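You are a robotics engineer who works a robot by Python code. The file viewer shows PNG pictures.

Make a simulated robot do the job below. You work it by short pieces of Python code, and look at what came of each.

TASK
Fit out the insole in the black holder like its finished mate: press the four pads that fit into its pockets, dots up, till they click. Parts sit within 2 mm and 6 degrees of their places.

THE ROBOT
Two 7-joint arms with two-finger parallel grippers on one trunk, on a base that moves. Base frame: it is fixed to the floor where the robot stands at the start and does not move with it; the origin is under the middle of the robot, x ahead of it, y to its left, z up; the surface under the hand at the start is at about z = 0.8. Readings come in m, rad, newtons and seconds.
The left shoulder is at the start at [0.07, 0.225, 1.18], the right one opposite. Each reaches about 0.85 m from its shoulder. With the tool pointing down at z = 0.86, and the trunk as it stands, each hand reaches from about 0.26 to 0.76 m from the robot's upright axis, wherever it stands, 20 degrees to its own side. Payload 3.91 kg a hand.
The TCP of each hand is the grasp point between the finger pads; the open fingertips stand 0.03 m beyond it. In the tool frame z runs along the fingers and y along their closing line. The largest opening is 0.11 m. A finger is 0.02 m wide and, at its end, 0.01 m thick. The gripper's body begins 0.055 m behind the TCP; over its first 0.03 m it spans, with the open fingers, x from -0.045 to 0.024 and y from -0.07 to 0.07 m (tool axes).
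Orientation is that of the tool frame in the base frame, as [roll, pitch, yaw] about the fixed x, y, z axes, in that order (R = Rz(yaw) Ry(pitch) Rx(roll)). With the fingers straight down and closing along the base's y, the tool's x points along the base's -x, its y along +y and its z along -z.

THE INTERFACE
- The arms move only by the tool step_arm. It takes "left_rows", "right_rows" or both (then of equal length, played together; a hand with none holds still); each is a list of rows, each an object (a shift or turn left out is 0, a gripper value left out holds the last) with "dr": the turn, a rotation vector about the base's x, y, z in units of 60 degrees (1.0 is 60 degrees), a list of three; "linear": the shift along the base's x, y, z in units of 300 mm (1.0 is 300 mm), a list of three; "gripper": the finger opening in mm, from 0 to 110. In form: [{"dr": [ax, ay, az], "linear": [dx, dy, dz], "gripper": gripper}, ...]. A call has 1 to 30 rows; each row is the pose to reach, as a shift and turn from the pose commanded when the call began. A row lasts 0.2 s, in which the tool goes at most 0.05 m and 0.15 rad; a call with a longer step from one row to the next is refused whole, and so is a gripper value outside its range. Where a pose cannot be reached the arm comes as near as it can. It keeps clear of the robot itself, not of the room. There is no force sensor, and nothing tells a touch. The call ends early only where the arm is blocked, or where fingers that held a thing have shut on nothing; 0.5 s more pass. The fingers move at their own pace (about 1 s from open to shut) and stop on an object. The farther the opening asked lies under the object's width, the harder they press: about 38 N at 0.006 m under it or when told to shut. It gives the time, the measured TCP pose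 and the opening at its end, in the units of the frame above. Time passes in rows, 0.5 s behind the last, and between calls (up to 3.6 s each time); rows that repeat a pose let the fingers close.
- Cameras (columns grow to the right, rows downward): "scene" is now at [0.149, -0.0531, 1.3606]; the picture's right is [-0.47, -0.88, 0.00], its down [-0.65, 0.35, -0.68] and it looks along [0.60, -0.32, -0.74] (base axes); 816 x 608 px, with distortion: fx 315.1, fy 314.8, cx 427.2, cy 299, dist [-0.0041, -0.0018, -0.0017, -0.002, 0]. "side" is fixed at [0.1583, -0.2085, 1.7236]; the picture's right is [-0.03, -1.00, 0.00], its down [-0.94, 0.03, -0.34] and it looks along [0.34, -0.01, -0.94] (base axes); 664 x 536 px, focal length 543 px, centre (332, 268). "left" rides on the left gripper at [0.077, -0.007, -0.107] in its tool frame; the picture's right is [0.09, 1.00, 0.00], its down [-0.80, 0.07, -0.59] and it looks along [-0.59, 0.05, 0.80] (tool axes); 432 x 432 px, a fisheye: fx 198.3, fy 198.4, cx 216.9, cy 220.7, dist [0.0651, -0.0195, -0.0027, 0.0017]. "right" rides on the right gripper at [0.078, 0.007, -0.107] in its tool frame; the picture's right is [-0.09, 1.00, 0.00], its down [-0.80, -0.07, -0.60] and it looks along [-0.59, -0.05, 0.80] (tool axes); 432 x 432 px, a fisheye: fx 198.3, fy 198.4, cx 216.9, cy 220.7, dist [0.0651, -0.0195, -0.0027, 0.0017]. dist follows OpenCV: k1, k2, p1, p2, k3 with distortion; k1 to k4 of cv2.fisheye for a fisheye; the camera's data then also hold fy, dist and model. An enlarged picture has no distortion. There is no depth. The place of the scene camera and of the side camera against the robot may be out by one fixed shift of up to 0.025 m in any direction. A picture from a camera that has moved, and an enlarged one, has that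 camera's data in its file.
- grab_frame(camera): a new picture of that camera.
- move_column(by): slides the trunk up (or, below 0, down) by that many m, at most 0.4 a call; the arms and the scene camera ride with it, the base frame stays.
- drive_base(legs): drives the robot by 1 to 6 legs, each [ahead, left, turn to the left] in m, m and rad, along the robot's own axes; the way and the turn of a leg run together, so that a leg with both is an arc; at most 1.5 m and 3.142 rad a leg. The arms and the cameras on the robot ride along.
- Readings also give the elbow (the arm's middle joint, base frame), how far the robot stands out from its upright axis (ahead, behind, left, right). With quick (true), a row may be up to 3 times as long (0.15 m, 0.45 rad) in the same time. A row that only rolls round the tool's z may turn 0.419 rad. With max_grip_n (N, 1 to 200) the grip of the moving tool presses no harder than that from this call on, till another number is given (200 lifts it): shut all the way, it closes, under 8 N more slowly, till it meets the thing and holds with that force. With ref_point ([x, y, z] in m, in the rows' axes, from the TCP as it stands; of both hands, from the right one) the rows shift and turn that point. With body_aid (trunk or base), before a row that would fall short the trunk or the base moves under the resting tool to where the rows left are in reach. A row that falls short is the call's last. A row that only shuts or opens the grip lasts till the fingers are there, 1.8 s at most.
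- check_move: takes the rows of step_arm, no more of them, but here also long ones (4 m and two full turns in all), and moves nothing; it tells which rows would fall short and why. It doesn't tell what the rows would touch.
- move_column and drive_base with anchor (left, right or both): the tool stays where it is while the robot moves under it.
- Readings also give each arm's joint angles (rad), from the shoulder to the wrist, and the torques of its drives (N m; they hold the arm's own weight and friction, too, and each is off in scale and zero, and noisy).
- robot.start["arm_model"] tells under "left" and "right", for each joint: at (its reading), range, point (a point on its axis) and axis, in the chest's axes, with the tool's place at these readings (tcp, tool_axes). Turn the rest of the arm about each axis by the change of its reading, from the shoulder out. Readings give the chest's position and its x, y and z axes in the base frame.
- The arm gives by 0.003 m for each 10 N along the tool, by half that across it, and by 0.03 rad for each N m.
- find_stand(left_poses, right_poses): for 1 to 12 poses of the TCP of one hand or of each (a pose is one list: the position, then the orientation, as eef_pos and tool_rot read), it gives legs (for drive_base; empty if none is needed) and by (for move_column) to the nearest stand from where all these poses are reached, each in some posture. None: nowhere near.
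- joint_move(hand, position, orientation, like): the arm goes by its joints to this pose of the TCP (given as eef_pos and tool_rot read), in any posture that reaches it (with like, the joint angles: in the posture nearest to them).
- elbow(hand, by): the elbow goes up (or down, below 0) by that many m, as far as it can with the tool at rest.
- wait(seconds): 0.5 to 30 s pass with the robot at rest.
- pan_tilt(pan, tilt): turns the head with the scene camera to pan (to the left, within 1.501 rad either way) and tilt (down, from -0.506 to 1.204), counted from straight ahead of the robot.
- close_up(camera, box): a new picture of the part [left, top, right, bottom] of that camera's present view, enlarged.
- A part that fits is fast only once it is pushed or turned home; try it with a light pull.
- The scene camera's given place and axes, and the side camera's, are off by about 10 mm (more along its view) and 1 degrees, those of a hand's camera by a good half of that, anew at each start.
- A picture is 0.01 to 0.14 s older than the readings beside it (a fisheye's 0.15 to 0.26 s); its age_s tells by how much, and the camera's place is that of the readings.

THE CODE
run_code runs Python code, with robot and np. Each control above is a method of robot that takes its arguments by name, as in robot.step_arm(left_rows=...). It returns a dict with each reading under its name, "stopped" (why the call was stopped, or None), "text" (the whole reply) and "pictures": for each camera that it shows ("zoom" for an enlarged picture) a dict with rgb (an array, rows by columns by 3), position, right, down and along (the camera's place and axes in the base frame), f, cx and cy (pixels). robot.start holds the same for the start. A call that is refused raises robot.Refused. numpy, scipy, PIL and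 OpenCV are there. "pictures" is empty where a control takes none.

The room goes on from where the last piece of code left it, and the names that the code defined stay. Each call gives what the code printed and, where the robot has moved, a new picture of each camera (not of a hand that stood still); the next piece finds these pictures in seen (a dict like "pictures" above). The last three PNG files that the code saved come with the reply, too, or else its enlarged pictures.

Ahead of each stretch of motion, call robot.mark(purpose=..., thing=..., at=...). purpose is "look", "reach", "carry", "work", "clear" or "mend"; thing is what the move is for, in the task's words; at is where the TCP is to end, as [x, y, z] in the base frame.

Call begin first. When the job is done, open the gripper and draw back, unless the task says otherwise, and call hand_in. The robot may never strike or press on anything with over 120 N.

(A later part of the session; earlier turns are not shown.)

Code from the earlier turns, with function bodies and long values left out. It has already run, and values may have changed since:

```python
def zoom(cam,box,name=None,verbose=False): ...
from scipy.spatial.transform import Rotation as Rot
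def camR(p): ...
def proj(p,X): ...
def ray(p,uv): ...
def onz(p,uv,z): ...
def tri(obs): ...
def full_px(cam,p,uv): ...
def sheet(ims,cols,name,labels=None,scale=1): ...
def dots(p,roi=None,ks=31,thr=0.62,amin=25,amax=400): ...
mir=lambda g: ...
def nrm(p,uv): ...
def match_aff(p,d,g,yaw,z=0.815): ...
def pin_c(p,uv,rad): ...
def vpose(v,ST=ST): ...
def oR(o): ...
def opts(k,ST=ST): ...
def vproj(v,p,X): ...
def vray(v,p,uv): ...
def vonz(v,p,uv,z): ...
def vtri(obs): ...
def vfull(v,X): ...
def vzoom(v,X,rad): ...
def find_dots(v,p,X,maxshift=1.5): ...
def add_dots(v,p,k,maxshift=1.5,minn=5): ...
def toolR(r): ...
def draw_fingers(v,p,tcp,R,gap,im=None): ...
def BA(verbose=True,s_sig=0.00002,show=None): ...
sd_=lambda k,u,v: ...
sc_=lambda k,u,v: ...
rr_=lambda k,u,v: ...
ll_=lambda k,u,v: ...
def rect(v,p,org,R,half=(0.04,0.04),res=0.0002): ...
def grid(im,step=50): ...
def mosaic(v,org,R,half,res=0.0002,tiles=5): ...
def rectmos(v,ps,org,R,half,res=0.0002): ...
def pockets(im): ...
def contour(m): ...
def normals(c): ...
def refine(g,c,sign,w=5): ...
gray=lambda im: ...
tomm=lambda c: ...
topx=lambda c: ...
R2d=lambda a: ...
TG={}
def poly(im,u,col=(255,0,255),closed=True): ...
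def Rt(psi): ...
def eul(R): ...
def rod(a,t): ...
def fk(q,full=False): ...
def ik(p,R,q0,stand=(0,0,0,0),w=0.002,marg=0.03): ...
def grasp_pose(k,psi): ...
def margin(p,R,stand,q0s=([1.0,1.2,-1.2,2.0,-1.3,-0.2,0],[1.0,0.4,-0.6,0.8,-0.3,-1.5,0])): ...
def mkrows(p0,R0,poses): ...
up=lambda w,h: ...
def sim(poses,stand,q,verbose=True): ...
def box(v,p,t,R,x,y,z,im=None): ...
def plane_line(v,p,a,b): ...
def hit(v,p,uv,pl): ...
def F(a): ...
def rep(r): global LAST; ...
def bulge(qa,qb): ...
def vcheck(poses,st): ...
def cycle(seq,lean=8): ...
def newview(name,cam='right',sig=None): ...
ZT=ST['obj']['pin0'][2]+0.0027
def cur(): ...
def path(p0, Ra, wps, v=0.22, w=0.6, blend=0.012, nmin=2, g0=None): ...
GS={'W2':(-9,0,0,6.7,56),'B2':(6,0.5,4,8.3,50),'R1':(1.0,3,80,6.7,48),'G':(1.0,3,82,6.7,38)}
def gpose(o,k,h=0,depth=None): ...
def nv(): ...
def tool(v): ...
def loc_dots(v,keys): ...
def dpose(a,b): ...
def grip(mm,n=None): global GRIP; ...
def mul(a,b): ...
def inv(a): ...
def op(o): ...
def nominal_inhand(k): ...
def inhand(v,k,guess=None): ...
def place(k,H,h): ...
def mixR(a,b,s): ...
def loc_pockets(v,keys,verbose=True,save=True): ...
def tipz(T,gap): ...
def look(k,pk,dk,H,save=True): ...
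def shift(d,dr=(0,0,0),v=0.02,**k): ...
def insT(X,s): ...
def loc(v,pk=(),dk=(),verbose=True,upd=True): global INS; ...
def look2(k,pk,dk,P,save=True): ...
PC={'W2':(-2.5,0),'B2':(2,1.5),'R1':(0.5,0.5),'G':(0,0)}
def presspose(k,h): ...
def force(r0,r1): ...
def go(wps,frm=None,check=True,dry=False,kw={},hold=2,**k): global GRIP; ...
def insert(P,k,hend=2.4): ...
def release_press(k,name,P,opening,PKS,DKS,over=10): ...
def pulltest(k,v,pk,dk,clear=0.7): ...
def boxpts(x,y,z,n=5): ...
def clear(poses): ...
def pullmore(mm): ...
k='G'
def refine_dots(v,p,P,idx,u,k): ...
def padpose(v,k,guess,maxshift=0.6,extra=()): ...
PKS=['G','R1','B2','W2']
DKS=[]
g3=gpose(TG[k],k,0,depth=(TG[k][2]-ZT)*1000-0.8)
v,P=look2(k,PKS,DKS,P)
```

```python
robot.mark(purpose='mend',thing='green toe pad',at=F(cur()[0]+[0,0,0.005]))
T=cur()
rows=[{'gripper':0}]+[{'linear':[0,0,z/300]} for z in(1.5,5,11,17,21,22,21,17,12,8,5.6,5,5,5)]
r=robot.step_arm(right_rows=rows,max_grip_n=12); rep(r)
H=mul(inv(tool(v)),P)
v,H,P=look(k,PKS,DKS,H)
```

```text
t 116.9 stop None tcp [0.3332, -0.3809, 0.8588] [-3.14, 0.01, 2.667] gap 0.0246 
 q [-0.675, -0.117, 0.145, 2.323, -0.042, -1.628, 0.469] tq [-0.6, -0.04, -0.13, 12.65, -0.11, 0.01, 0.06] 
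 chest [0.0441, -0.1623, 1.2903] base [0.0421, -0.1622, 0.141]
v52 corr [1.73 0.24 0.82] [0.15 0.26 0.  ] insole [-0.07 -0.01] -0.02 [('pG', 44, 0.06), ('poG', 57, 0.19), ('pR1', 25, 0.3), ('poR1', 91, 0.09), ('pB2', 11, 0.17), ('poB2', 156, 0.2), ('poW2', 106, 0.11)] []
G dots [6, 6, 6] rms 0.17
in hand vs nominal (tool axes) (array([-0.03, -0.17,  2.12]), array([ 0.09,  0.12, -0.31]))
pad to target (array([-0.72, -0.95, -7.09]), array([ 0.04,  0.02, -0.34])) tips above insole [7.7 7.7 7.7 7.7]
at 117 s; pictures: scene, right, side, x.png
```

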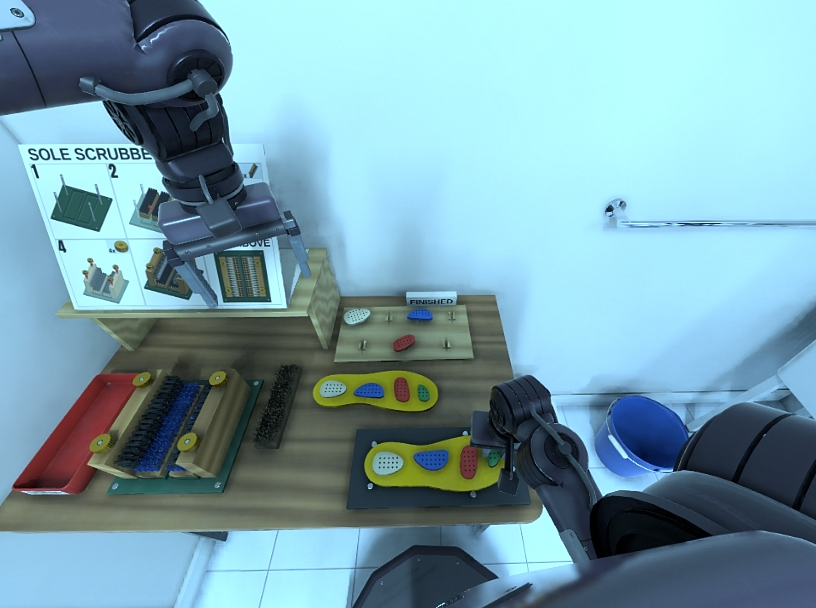

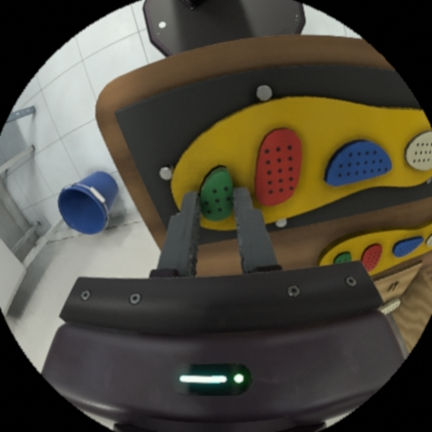

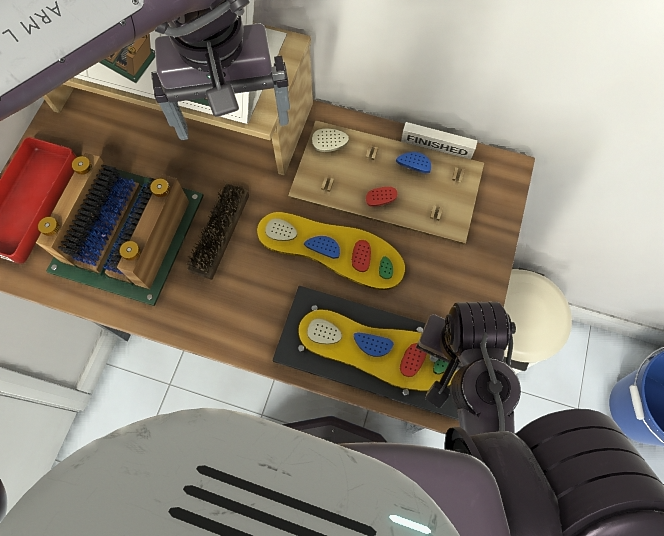

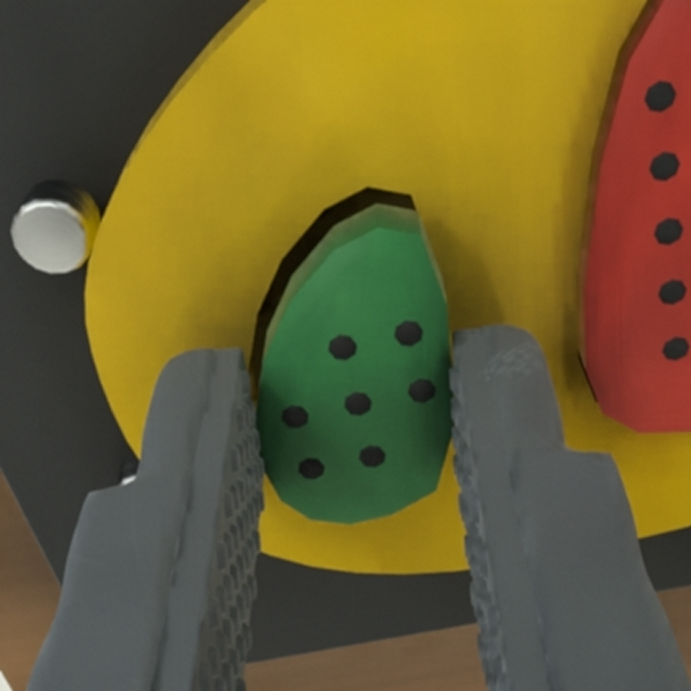

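```python
robot.mark(purpose='mend',thing='green toe pad',at=F(place(k,H,1.8)[0]))
d,dr=dpose(P,op(TG[k])); r=shift([d[0]*0.6,d[1]*0.5,d[2]+5.0],v=0.007)
v,H,P=look(k,PKS,DKS,H)
d,dr=dpose(P,op(TG[k])); assert np.hypot(d[0],d[1])<1.0
r=shift([d[0]*0.6,d[1]*0.6,d[2]+1.8],v=0.007)
v,H,P=look(k,PKS,DKS,H)
```

```text
t 118.2 stop None tcp [0.3322, -0.3819, 0.8573] [-3.14, 0.01, 2.667] gap 0.0246 
 q [-0.679, -0.12, 0.148, 2.323, -0.042, -1.623, 0.466] tq [-0.75, 0.75, -0.25, 12.51, -0.13, 0.0, 0.07] 
 chest [0.0441, -0.1623, 1.2903] base [0.0421, -0.1622, 0.141]
v53 corr [ 1.41 -0.15  0.48] [ 0.01  0.14 -0.  ] insole [-0.06  0.01] -0.01 [('pG', 28, 0.16), ('poG', 58, 0.2), ('pR1', 25, 0.45), ('poR1', 90, 0.0), ('pB2', 14, 0.14), ('poB2', 154, 0.2), ('poW2', 102, 0.11)] []
G dots [6, 6, 6] rms 0.17
in hand vs nominal (tool axes) (array([-0.03, -0.17,  2.12]), array([ 0.07,  0.12, -0.33]))
pad to target (array([ 0.45, -0.13, -6.02]), array([ 0.05,  0.07, -0.34])) tips above insole [6.6 6.7 6.6 6.6]
t 119.9 stop None tcp [0.3326, -0.3837, 0.854] [-3.14, 0.008, 2.667] gap 0.0246 
 q [-0.675, -0.12, 0.15, 2.309, -0.042, -1.614, 0.464] tq [-0.24, 0.8, -0.27, 12.63, -0.1, 0.08, 0.1] 
 chest [0.0441, -0.1622, 1.2903] base [0.0421, -0.1622, 0.141]
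v54 corr [ 1.05 -0.42  1.55] [0.01 0.32 0.04] insole [-0.05  0.02] -0.14 [('pG', 40, 0.09), ('poG', 57, 0.16), ('pR1', 18, 0.1), ('poR1', 93, 0.09), ('poB2', 148, 0.2), ('poW2', 92, 0.1)] []
G dots [6, 6, 6] rms 0.19
in hand vs nominal (tool axes) (array([-0.06, -0.17,  2.08]), array([ 0.16,  0.5 , -0.37]))
pad to target (array([-0.27,  0.3 , -2.03]), array([-0.09, -0.37, -0.44])) tips above insole [2.6 2.6 2.5 2.6]
at 120 s; pictures: scene, right, side, x.png
```

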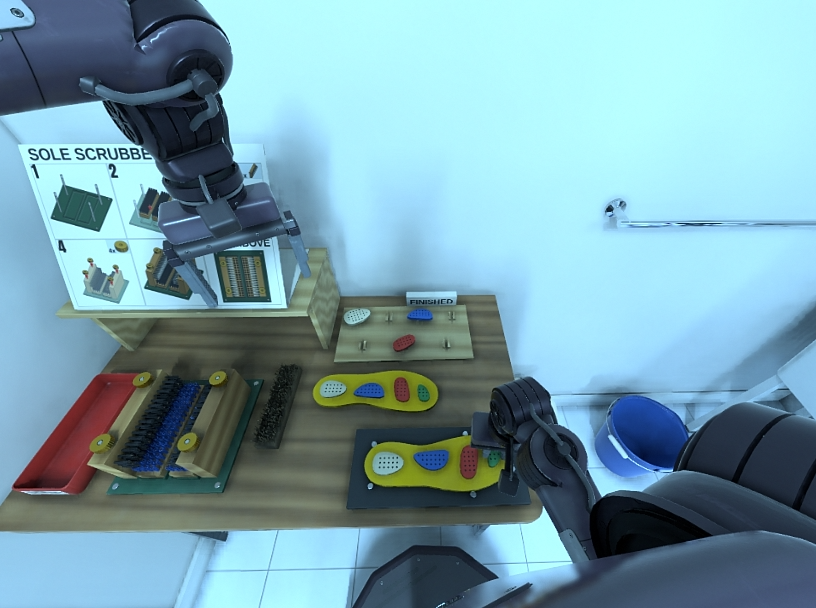

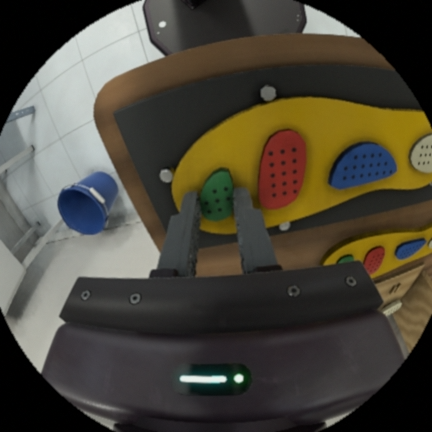

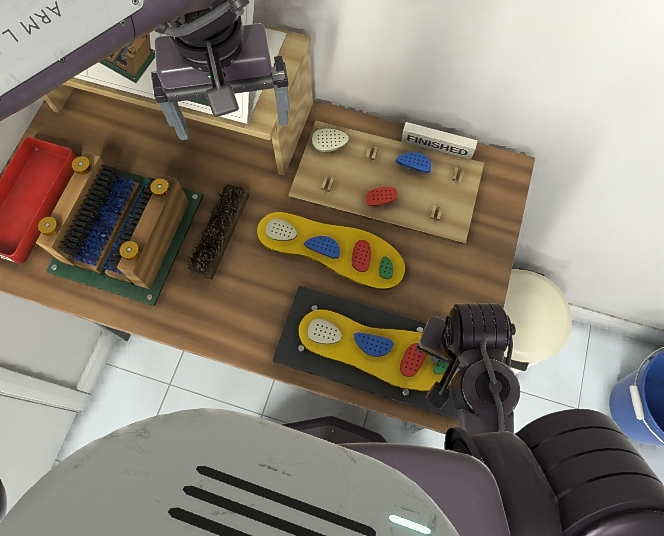

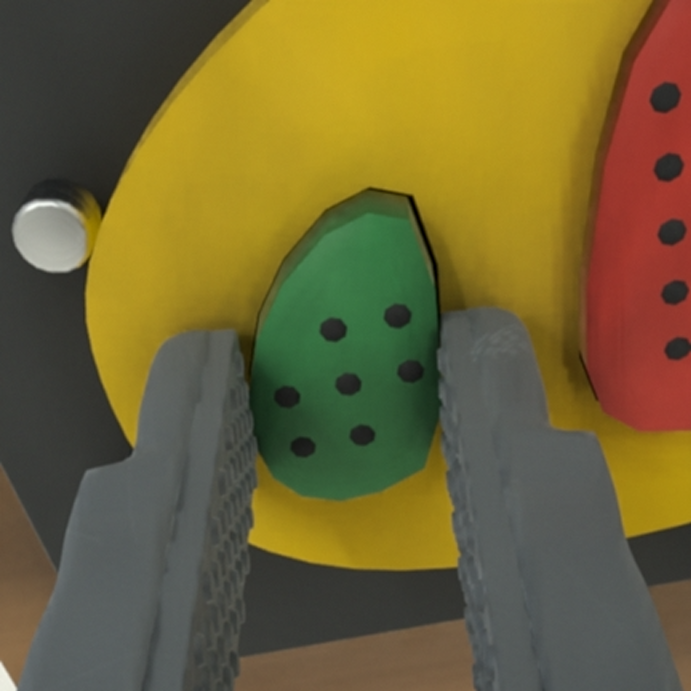

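```python
PC['G']=(0.3,0.5)
v,P=release_press(k,'green toe pad',P,32,PKS,DKS,over=12)
```

```text
t 120.7 stop None tcp [0.3327, -0.384, 0.8538] [-3.14, 0.008, 2.667] gap 0.0319 
 q [-0.674, -0.122, 0.152, 2.309, -0.042, -1.616, 0.463] tq [-1.0, 0.05, -0.21, 12.7, -0.13, 0.04, 0.08] 
 chest [0.0441, -0.1623, 1.2903] base [0.0421, -0.1622, 0.141]
v55 corr [ 1.03 -0.33  1.02] [0.01 0.26 0.04] insole [-0.05  0.02] -0.13 [('pG', 44, 0.13), ('poG', 54, 0.1), ('pR1', 14, 0.36), ('poR1', 94, 0.1), ('pB2', 16, 0.08), ('poB2', 145, 0.2), ('poW2', 93, 0.1)] []
G dots [7, 7, 7] rms 0.19
pad to target (array([-0.29,  0.26, -0.88]), array([-0.05, -0.13, -0.42])) tips above insole [1.8 1.9 1.8 1.9]
t 121.9 stop None tcp [0.3295, -0.382, 0.8607] [-3.141, 0.005, 2.667] gap 0.0 
 q [-0.686, -0.12, 0.145, 2.339, -0.04, -1.637, 0.469] tq [-1.02, 0.46, -0.29, 12.82, -0.12, -0.03, 0.07] 
 chest [0.0441, -0.1623, 1.2903] base [0.0421, -0.1622, 0.141]
t 123.8 stop None tcp [0.3298, -0.3806, 0.8556] [-3.138, 0.007, 2.667] gap 0.0 
 q [-0.674, -0.112, 0.145, 2.313, -0.038, -1.627, 0.471] tq [-4.14, -0.66, -1.19, -3.2, -0.27, 0.99, 0.12] 
 chest [0.0418, -0.161, 1.2902] base [0.042, -0.1623, 0.141]
force [ 11.4   0.2 -49.7]
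t 125.4 stop None tcp [0.3324, -0.3825, 0.8597] [-3.137, 0.006, 2.666] gap 0.0321 
 q [-0.675, -0.113, 0.147, 2.328, -0.037, -1.639, 0.466] tq [-0.11, 0.78, -0.29, 12.25, -0.11, 0.05, 0.1] 
 chest [0.0453, -0.1611, 1.2887] base [0.0421, -0.1622, 0.141]
v56 corr [-0.52 -0.32  0.95] [0.13 0.21 0.04] insole [0.03 0.02] -0.11 [('pG', 44, 0.25), ('poG', 54, 0.1), ('pR1', 16, 0.45), ('poR1', 92, 0.1), ('pB2', 8, 0.03), ('poB2', 158, 0.2), ('poW2', 105, 0.1)] []
G dots [7, 7, 7] rms 0.14
pad to target (array([-0.03, -0.03,  0.14]), array([-0.01, -0.18, -0.43])) tips above insole [9.7 9.6 9.7 9.6]
(array([ 1.11,  0.17, -0.49]), array([ 0.13, -0.05, -0.09]))
at 125 s; pictures: scene, right, side, x.png
```

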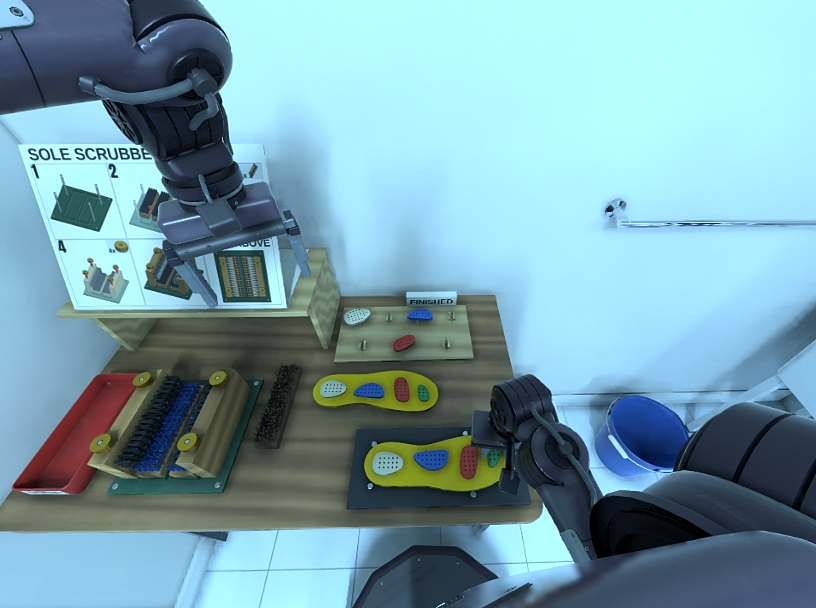

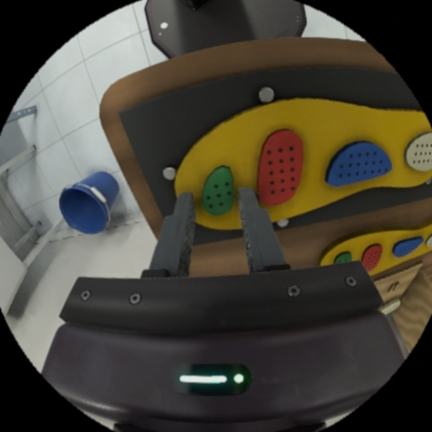

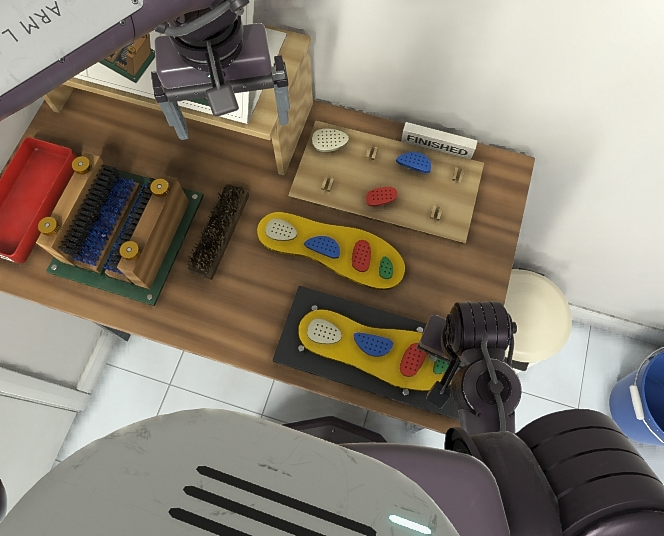

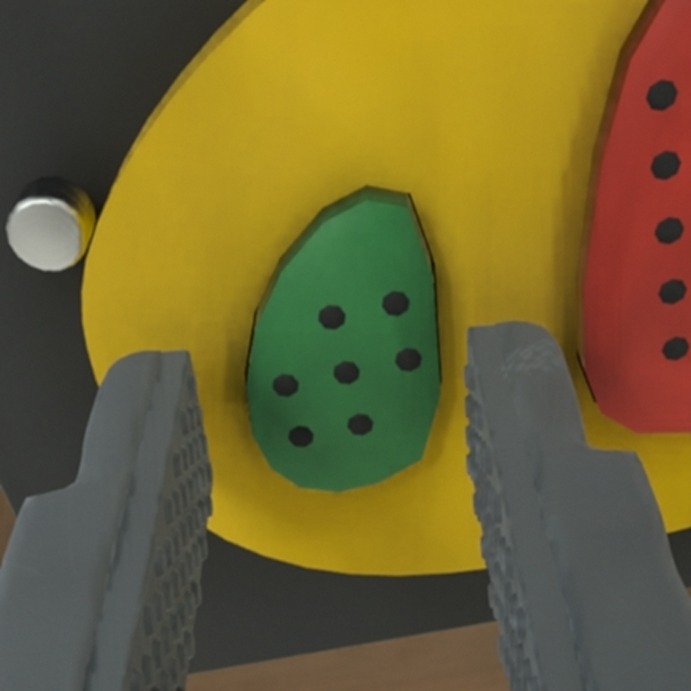

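```python
g3=gpose(TG[k],k,0,depth=(TG[k][2]-ZT)*1000-0.9)
robot.mark(purpose='work',thing='green toe pad',at=F(g3[0]+[0,0,0.003]))
go([g3],frm=tool(v),v=0.02,hold=0); grip(0,4)
v,P=look2(k,PKS,DKS,op(TG[k]),False)
pullmore(2.8)
v,P=look2(k,PKS,DKS,P,False)
```

```text
t 126.6 stop None tcp [0.3333, -0.3803, 0.8507] [-3.137, 0.006, 2.666] gap 0.0321 
 q [-0.674, -0.108, 0.14, 2.302, -0.037, -1.614, 0.473] tq [-0.21, 0.28, -0.33, 12.3, -0.1, 0.07, 0.05] 
 chest [0.0451, -0.1611, 1.2888] base [0.042, -0.1622, 0.141]
t 127.6 stop None tcp [0.3335, -0.3801, 0.8508] [-3.139, 0.002, 2.667] gap 0.0244 
 q [-0.67, -0.113, 0.145, 2.3, -0.037, -1.618, 0.466] tq [-1.01, 0.69, -0.33, 11.51, -0.13, 0.06, 0.12] 
 chest [0.0449, -0.161, 1.2888] base [0.0421, -0.1622, 0.141]
v57 corr [0.22 0.07 1.62] [0.16 0.25 0.01] insole [-0.01 -0.  ] -0.03 [('pG', 39, 0.11), ('poG', 59, 0.1), ('pR1', 11, 0.49), ('poR1', 95, 0.1), ('pB2', 11, 0.08), ('poB2', 147, 0.2), ('poW2', 90, 0.1)] []
G dots [6, 6, 6] rms 0.17
pad to target (array([-0.04, -0.06,  0.07]), array([-0.1 , -0.17, -0.49])) tips above insole [0.6 0.5 0.6 0.6]
t 128.7 stop None tcp [0.3324, -0.3825, 0.853] [-3.137, 0.001, 2.669] gap 0.0244 
 q [-0.668, -0.11, 0.143, 2.306, -0.037, -1.627, 0.469] tq [-0.33, 0.82, -0.35, 12.9, -0.11, 0.1, 0.1] 
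 chest [0.0452, -0.1611, 1.2887] base [0.0421, -0.1622, 0.141]
v58 corr [ 1.1  -1.19 -0.37] [ 0.68  0.47 -0.06] insole [-0.05  0.06] 0.15 [('pG', 39, 0.15), ('poG', 58, 0.11), ('pR1', 24, 0.24), ('poR1', 92, 0.09), ('pB2', 14, 0.08), ('poB2', 149, 0.2), ('poW2', 92, 0.1)] []
G dots [6, 6, 6] rms 0.15
pad to target (array([-0.08, -0.01,  0.22]), array([-0.11, -0.17, -0.45])) tips above insole [0.5 0.6 0.7 0.8]
at 129 s; pictures: scene, right, side, x.png
```

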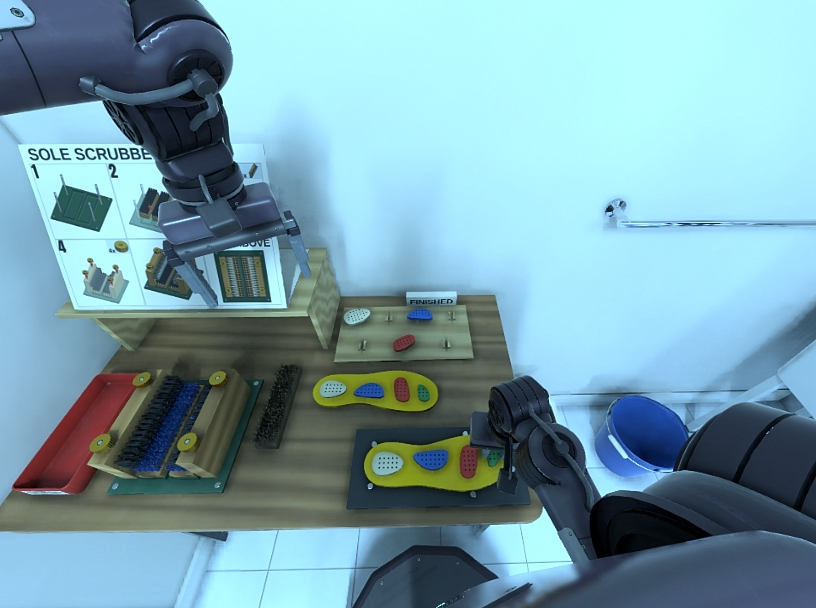

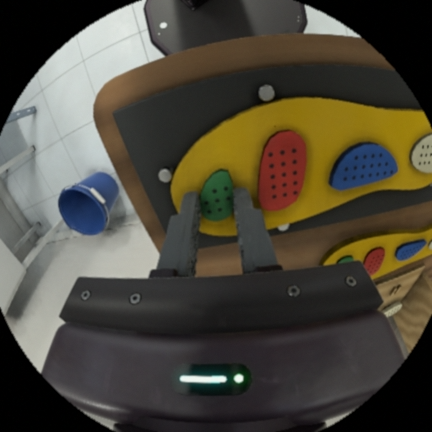

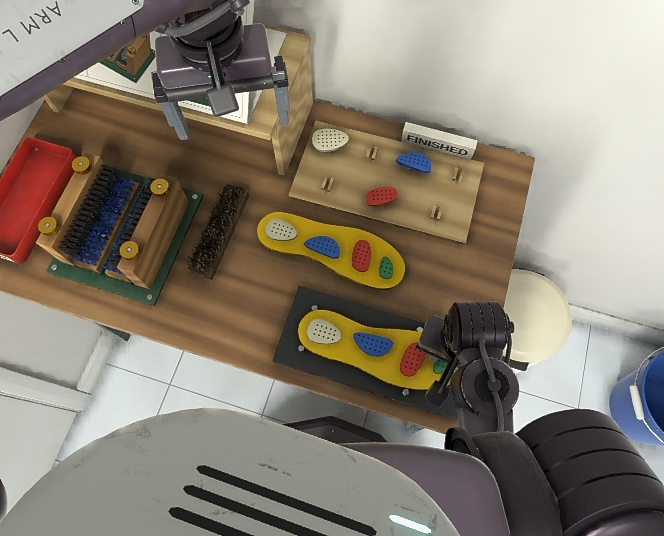

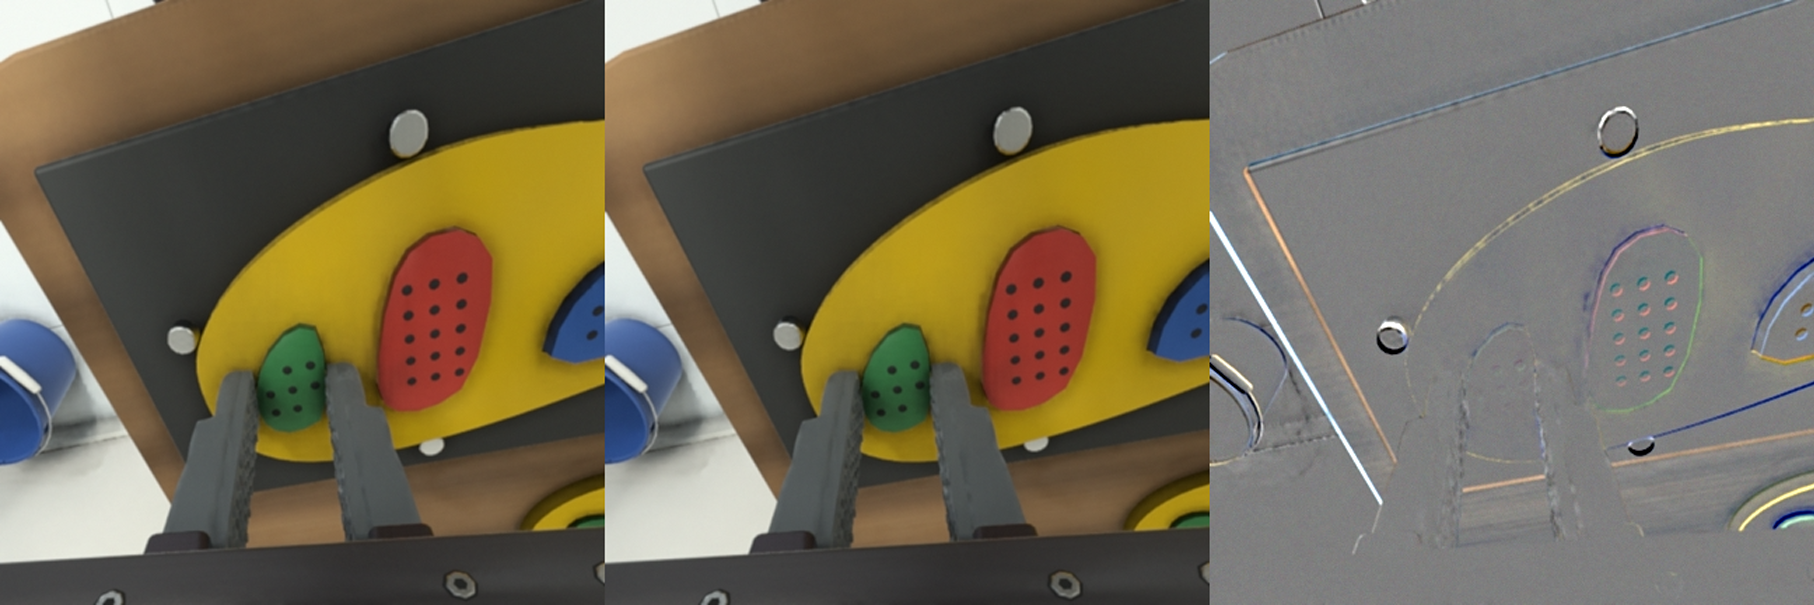

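```python
T=cur(); robot.mark(purpose='clear',thing='green toe pad',at=F(T[0]-[0,0,0.002]))
r=robot.step_arm(right_rows=[{'linear':[0,0,-0.0018/0.3]},{'linear':[0,0,-0.0018/0.3],'gripper':31}],max_grip_n=15); GRIP=31; rep(r)
k='W2'; GS['W2']=(-1.1,0,90,4.3,65); T=cur(); hv=gpose(TG[k],k,0,depth=-5)
robot.mark(purpose='reach',thing='small white pad',at=F(gpose(TG[k],k)[0]))
r=go([(T[0]+[0,0,0.02],T[1],31),(T[0]*0.9+hv[0]*0.1+[0,0,0.022],T[1],33),(hv[0]*0.8+T[0]*0.2+[0,0,0.018],hv[1],65),(hv[0]+[0,0,0.014],hv[1],65),hv+(65,)],frm=T,v=0.12,blend=0.006)
PKS=['W2','B2','R1']
v,P=look2(k,PKS,[],op(TG[k])); print(dpose(tool(v),hv))
```

```text
t 130.1 stop None tcp [0.3332, -0.3827, 0.8508] [-3.138, 0.006, 2.671] gap 0.0356 
 q [-0.667, -0.108, 0.143, 2.299, -0.035, -1.62, 0.469] tq [0.04, 0.14, -0.08, 11.81, -0.12, -0.01, 0.04] 
 chest [0.0451, -0.1611, 1.2888] base [0.0421, -0.1622, 0.141]
t 133.2 stop None tcp [0.3876, -0.1856, 0.8638] [3.141, -0.003, 2.804] gap 0.0637 
 q [-0.213, 0.082, -0.471, 2.025, -0.103, -1.799, 1.056] tq [4.81, -2.28, -0.32, 12.73, -0.12, 0.08, 0.04] 
 chest [0.0464, -0.1619, 1.2891] base [0.0421, -0.1622, 0.141]
v59 corr [1.12 0.42 0.72] [ 0.18  0.27 -0.02] insole [-0.05 -0.02] 0.88 [('poW2', 114, 0.05), ('poB2', 155, 0.05), ('poR1', 146, 0.08)] []
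W2 dots [15] rms 0.01
pad to target (array([ 0.23, -0.08,  0.23]), array([-0.07, -0.09,  0.37])) tips above insole [12.3 12.4 12.5 12.6]
(array([-0.84,  0.17, -2.07]), array([-0.25, -0.44,  0.29]))
at 133 s; pictures: scene, right, side, x.png
```

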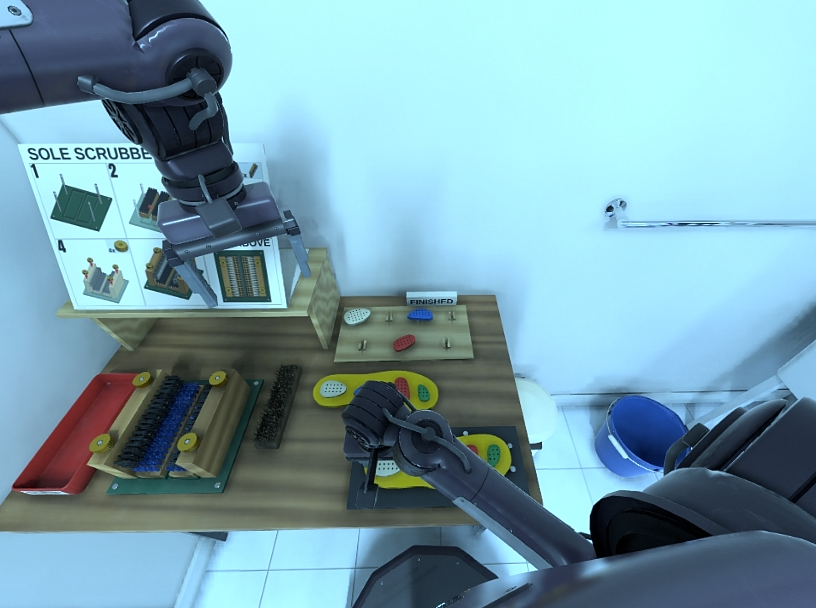

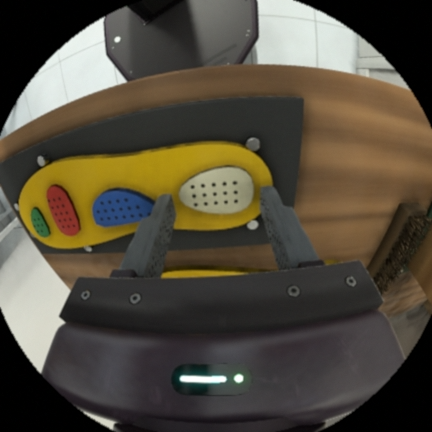

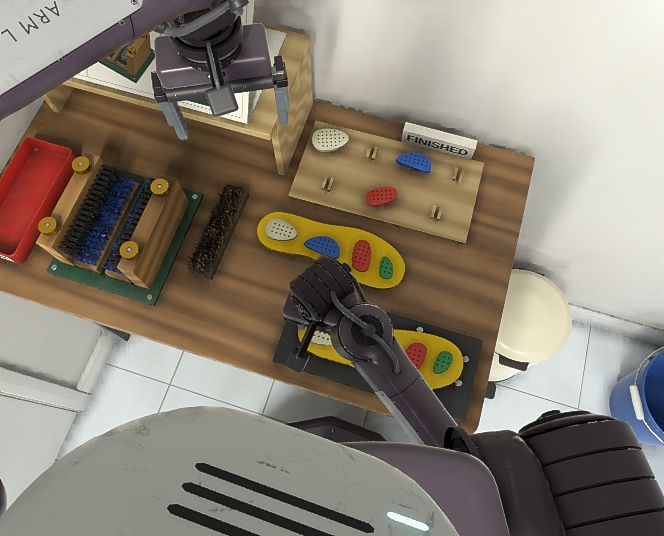

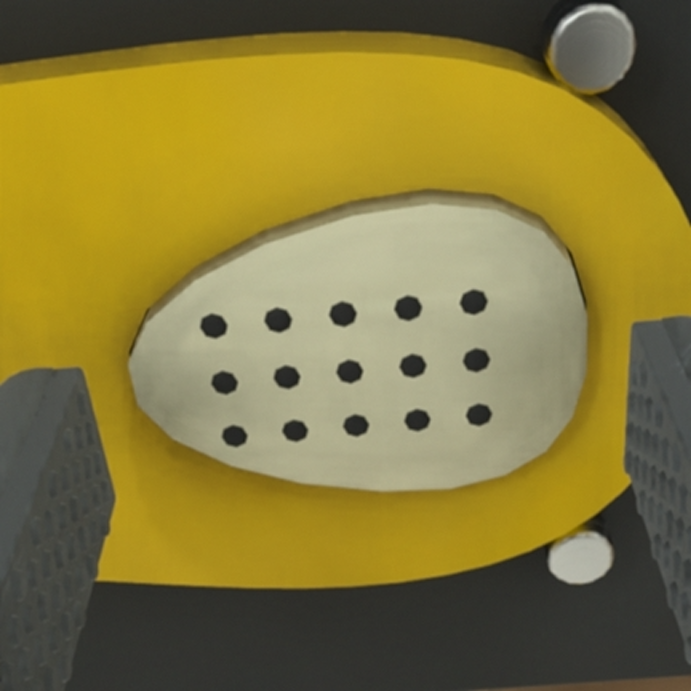

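```python
g3=gpose(TG[k],k,0,depth=(TG[k][2]-ZT)*1000-0.8); g3=(g3[0],Rot.from_euler('z',-0.37,degrees=True).as_matrix()@g3[1])
robot.mark(purpose='work',thing='small white pad',at=F(g3[0]+[0,0,0.003]))
go([g3],frm=tool(v),v=0.02,hold=0); grip(0,4)
v,P=look2(k,PKS,[],op(TG[k]),False)
pullmore(2.8)
v,P=look2(k,PKS,[],P,False)
```

```text
t 134.5 stop None tcp [0.3852, -0.1851, 0.8513] [3.141, 0.002, 2.814] gap 0.0637 
 q [-0.218, 0.099, -0.482, 2.004, -0.105, -1.759, 1.061] tq [5.08, -2.37, -0.34, 12.04, -0.07, 0.12, 0.07] 
 chest [0.0464, -0.1619, 1.2891] base [0.0421, -0.1622, 0.141]
t 135.5 stop None tcp [0.3852, -0.1847, 0.8513] [-3.14, 0.012, 2.823] gap 0.0575 
 q [-0.216, 0.106, -0.489, 2.004, -0.108, -1.756, 1.065] tq [4.29, -1.84, -0.28, 11.74, -0.14, 0.17, 0.02] 
 chest [0.0463, -0.1622, 1.2892] base [0.0421, -0.1622, 0.141]
v60 corr [1.44 0.36 1.43] [ 0.1   0.11 -0.02] insole [-0.06 -0.02] 0.87 [('poW2', 117, 0.04), ('pB2', 7, 0.0), ('poB2', 154, 0.05), ('poR1', 143, 0.08)] []
W2 dots [15] rms 0.01
pad to target (array([ 0.23, -0.1 ,  0.3 ]), array([ 0.  , -0.01,  0.38])) tips above insole [0.7 0.9 0.6 0.7]
t 136.6 stop None tcp [0.3853, -0.1845, 0.8526] [-3.139, 0.012, 2.823] gap 0.0575 
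 q [-0.215, 0.105, -0.49, 2.007, -0.106, -1.761, 1.066] tq [5.64, -2.55, -0.32, 12.25, -0.12, 0.12, 0.07] 
 chest [0.0464, -0.162, 1.2891] base [0.0421, -0.1622, 0.141]
v61 corr [ 1.14 -0.79  1.78] [ 0.1   0.17 -0.03] insole [-0.05  0.04] 0.83 [('poW2', 118, 0.03), ('pB2', 8, 0.01), ('poB2', 157, 0.08), ('poR1', 141, 0.11)] []
W2 dots [15] rms 0.01
pad to target (array([ 0.47, -0.59, -1.28]), array([0.08, 0.03, 0.38])) tips above insole [2.3 2.3 2.1 2.2]
at 137 s; pictures: scene, right, side, x.png
```

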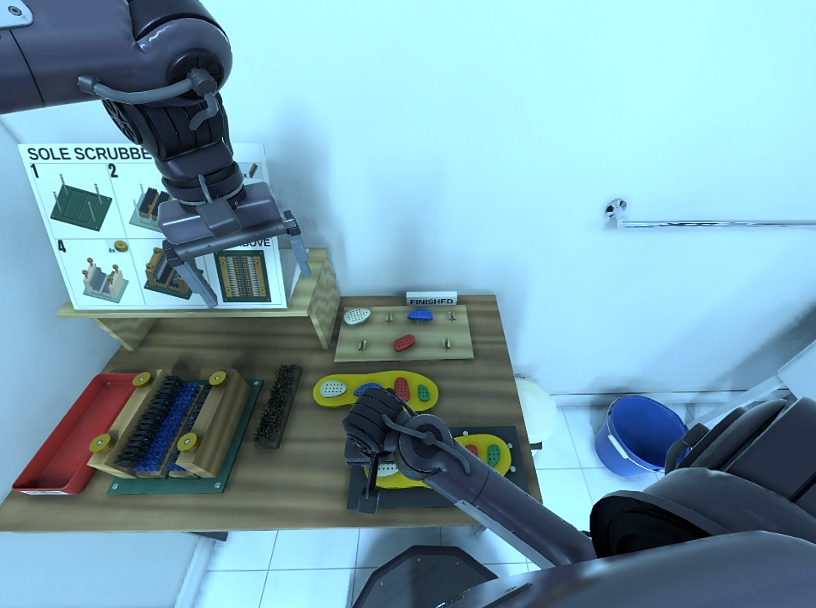

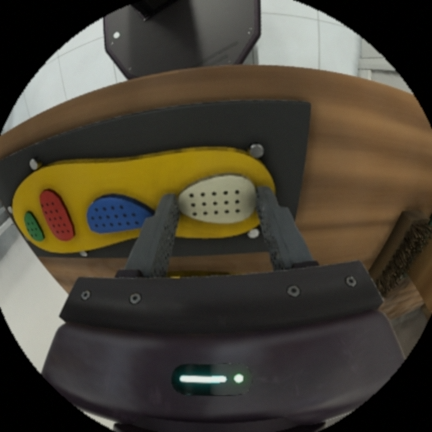

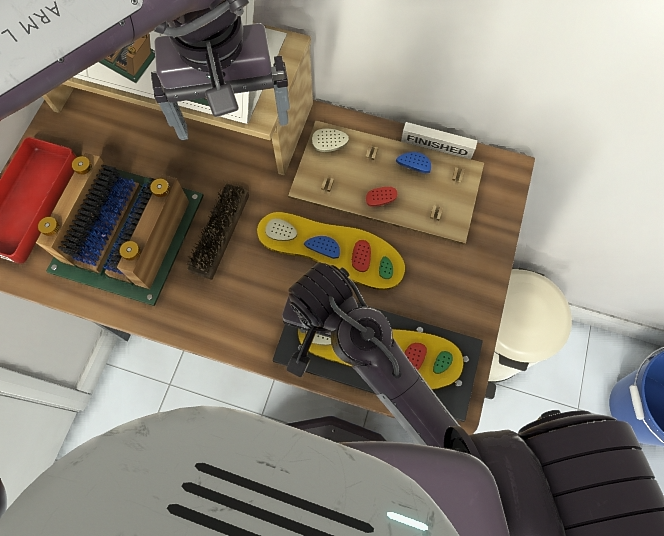

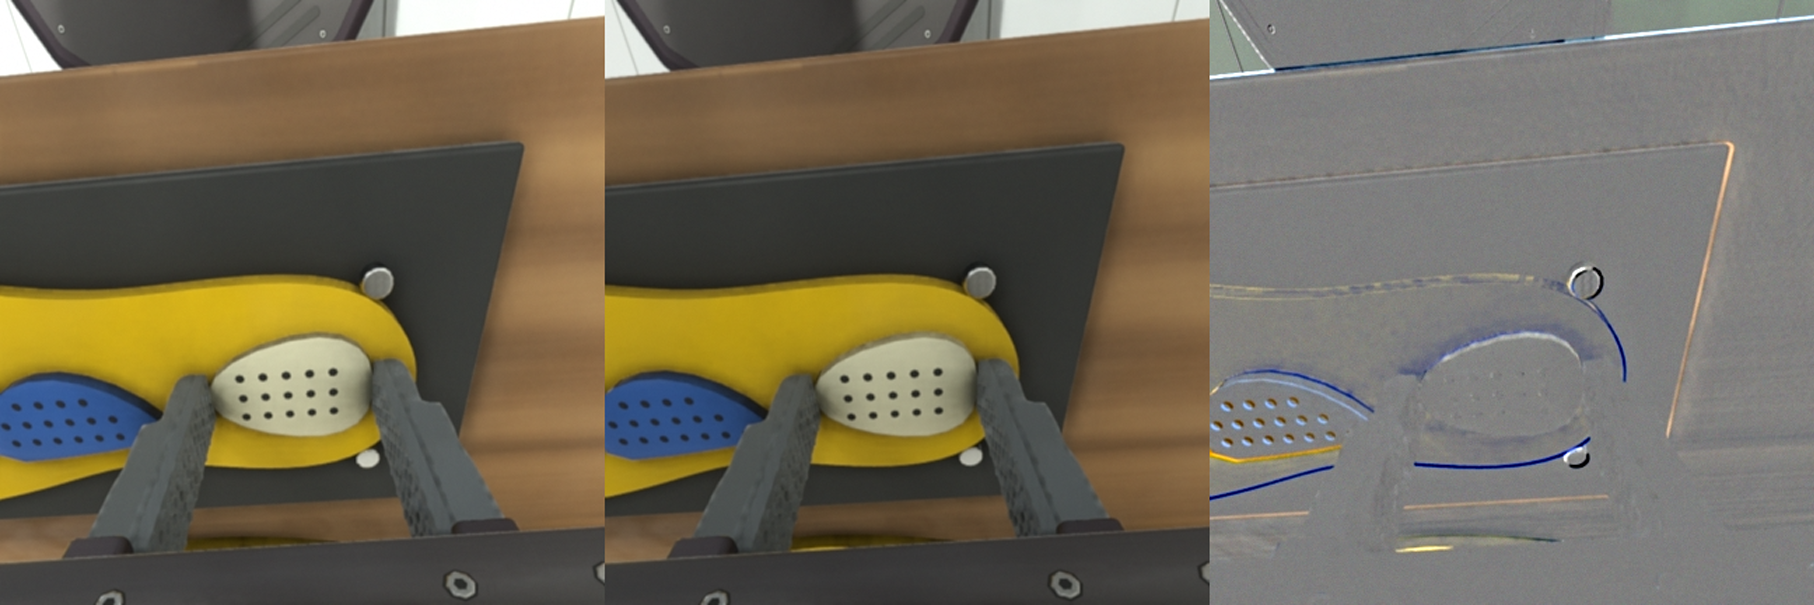

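```python
robot.mark(purpose='mend',thing='small white pad',at=F(cur()[0]+[0,0,0.005]))
H=mul(inv(tool(v)),P)
zs=(1.5,5,11,17,21,22,21,17,12,8,5.4,4.6,4.6,4.6)
rows=[{'gripper':0}]+[{'linear':[0.3/300*min(1,i/3),-0.8/300*min(1,i/3),z/300]} for i,z in enumerate(zs)]
r=robot.step_arm(right_rows=rows,max_grip_n=12); rep(r)
DKS=[]; v,H,P=look(k,PKS,DKS,H)
```

```text
t 140.0 stop None tcp [0.3868, -0.1849, 0.8579] [-3.14, 0.01, 2.823] gap 0.0577 
 q [-0.213, 0.101, -0.487, 2.021, -0.101, -1.778, 1.056] tq [4.9, -1.6, -0.2, 12.69, -0.11, 0.01, 0.06] 
 chest [0.0464, -0.162, 1.2891] base [0.0421, -0.1622, 0.141]
v62 corr [ 1.26 -0.42 -0.89] [ 0.12  0.12 -0.04] insole [-0.06  0.02] 0.5 [('pW2', 70, 0.09), ('poW2', 116, 0.08), ('poB2', 156, 0.09), ('poR1', 143, 0.09)] []
W2 dots [15] rms 0.01
in hand vs nominal (tool axes) (array([ 0.89, -0.1 ,  0.06]), array([0.14, 0.33, 0.36]))
pad to target (array([ 0.65,  0.23, -6.67]), array([ 0.07, -0.04,  0.04])) tips above insole [7.8 7.9 7.7 7.8]
at 140 s; pictures: scene, right, side, x.png
```

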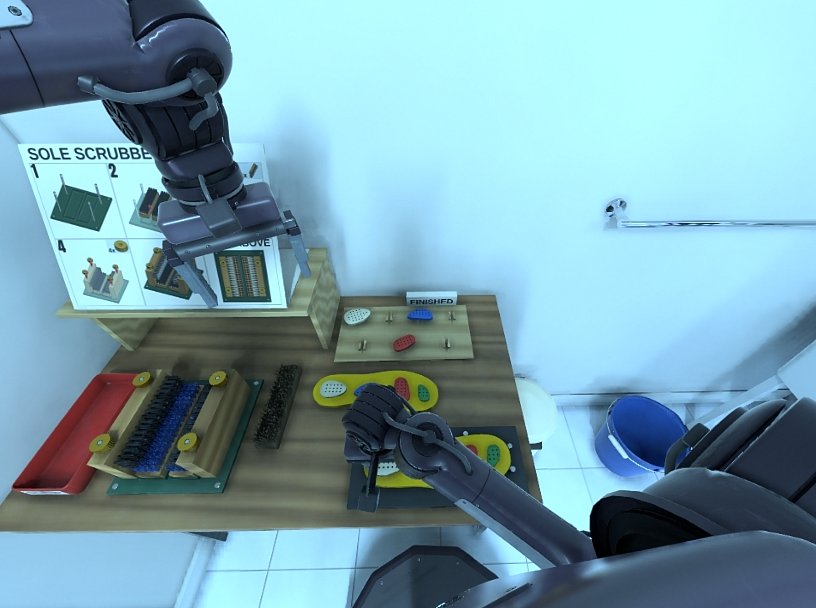

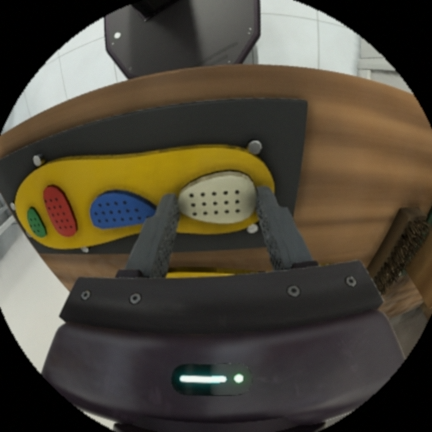

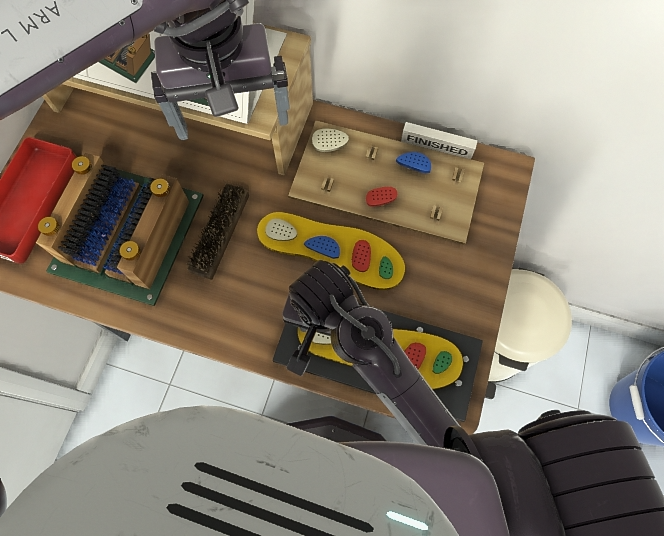

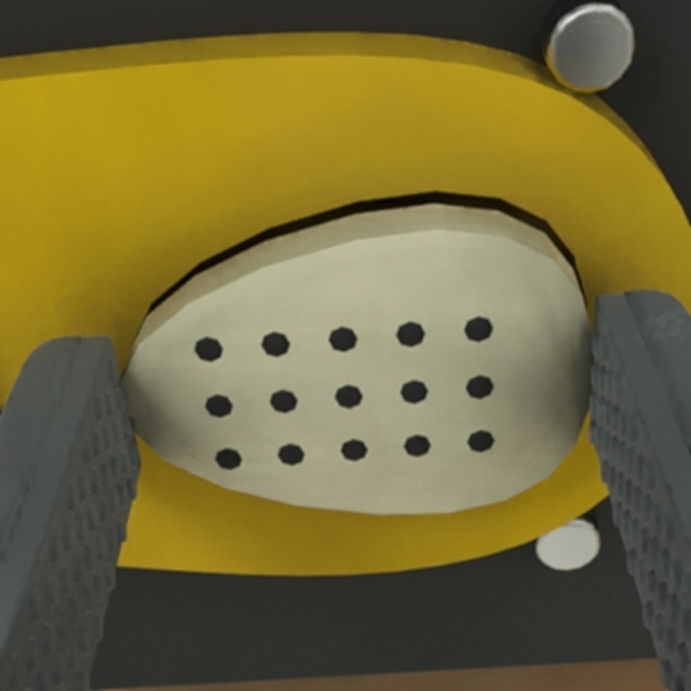

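```python
robot.mark(purpose='mend',thing='small white pad',at=F(place(k,H,1.8)[0]))
d,dr=dpose(P,op(TG[k])); T=cur()
r=go([(T[0]+np.array([d[0]*.8,d[1]*.8,d[2]+5.5])/1000,T[1]),(T[0]+np.array([d[0]*.8,d[1]*.8,d[2]+1.8])/1000,T[1])],frm=T,v=0.007,blend=0.0003)
v,H,P=look(k,PKS,DKS,H)
d,dr=dpose(P,op(TG[k])); assert np.hypot(d[0],d[1])<0.85 and d[2]>-3.2
v,P=release_press(k,'small white pad',P,64,PKS,DKS,over=13.5)
```

```text
t 141.9 stop None tcp [0.3863, -0.185, 0.8528] [-3.139, 0.01, 2.823] gap 0.0577 
 q [-0.213, 0.105, -0.49, 2.007, -0.101, -1.765, 1.058] tq [4.77, -1.52, -0.27, 12.9, -0.11, 0.06, 0.06] 
 chest [0.0465, -0.162, 1.2891] base [0.0421, -0.1622, 0.141]
v63 corr [-0.1   0.52  1.94] [ 0.08  0.17 -0.04] insole [ 0.01 -0.03] 0.55 [('poW2', 120, 0.04), ('pB2', 6, 0.1), ('poB2', 160, 0.03), ('poR1', 140, 0.09)] []
W2 dots [15] rms 0.01
in hand vs nominal (tool axes) (array([ 0.89, -0.1 ,  0.06]), array([0.14, 0.34, 0.36]))
pad to target (array([ 0.54,  0.26, -1.56]), array([ 0.1, -0.1,  0.1])) tips above insole [2.7 2.7 2.6 2.6]
t 142.7 stop None tcp [0.387, -0.1869, 0.8537] [-3.139, 0.007, 2.821] gap 0.0642 
 q [-0.216, 0.105, -0.487, 2.011, -0.101, -1.766, 1.056] tq [5.6, -2.26, -0.26, 12.4, -0.1, 0.01, 0.06] 
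 chest [0.0464, -0.162, 1.2891] base [0.0421, -0.1622, 0.141]
v64 corr [1.87 0.07 1.51] [ 0.15  0.17 -0.02] insole [-0.07 -0.  ] 0.77 [('poW2', 112, 0.05), ('poB2', 155, 0.05), ('poR1', 143, 0.08)] []
W2 dots [15] rms 0.01
pad to target (array([ 0.31,  0.23, -0.75]), array([-0.04, -0.11,  0.24])) tips above insole [3.  3.1 3.  3. ]
t 144.0 stop None tcp [0.3851, -0.1846, 0.8609] [-3.14, 0.007, 2.817] gap 0.0 
 q [-0.209, 0.096, -0.489, 2.023, -0.096, -1.789, 1.059] tq [4.91, -1.59, -0.2, 12.52, -0.09, 0.04, 0.08] 
 chest [0.0465, -0.1619, 1.2891] base [0.0421, -0.1622, 0.141]
t 145.7 stop None tcp [0.387, -0.1837, 0.8565] [3.141, 0.006, 2.814] gap 0.0 
 q [-0.202, 0.093, -0.487, 1.998, -0.094, -1.773, 1.054] tq [-1.17, 0.21, -0.51, -2.82, -0.16, 1.32, 0.07] 
 chest [0.043, -0.1635, 1.2883] base [0.042, -0.1623, 0.141]
force [ 12.1   9.2 -46.5]
t 147.4 stop None tcp [0.3851, -0.1838, 0.8605] [-3.14, 0.006, 2.814] gap 0.0637 
 q [-0.211, 0.103, -0.496, 2.025, -0.091, -1.785, 1.061] tq [5.6, -2.34, -0.28, 12.13, -0.08, -0.02, 0.07] 
 chest [0.0459, -0.1631, 1.2885] base [0.0421, -0.1622, 0.141]
v65 corr [ 0.92 -0.64  0.17] [ 0.14  0.32 -0.03] insole [-0.05  0.03] 0.78 [('poW2', 115, 0.06), ('pB2', 8, 0.1), ('poB2', 154, 0.08), ('poR1', 140, 0.08)] []
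W2 dots [15] rms 0.01
pad to target (array([ 0.19, -0.02,  0.44]), array([-0.03, -0.06,  0.25])) tips above insole [9.2 9.2 9.3 9.3]
(array([ 0.58, -0.57,  0.12]), array([-0.05, -0.15,  0.39]))
at 147 s; pictures: scene, right, side, x.png
```

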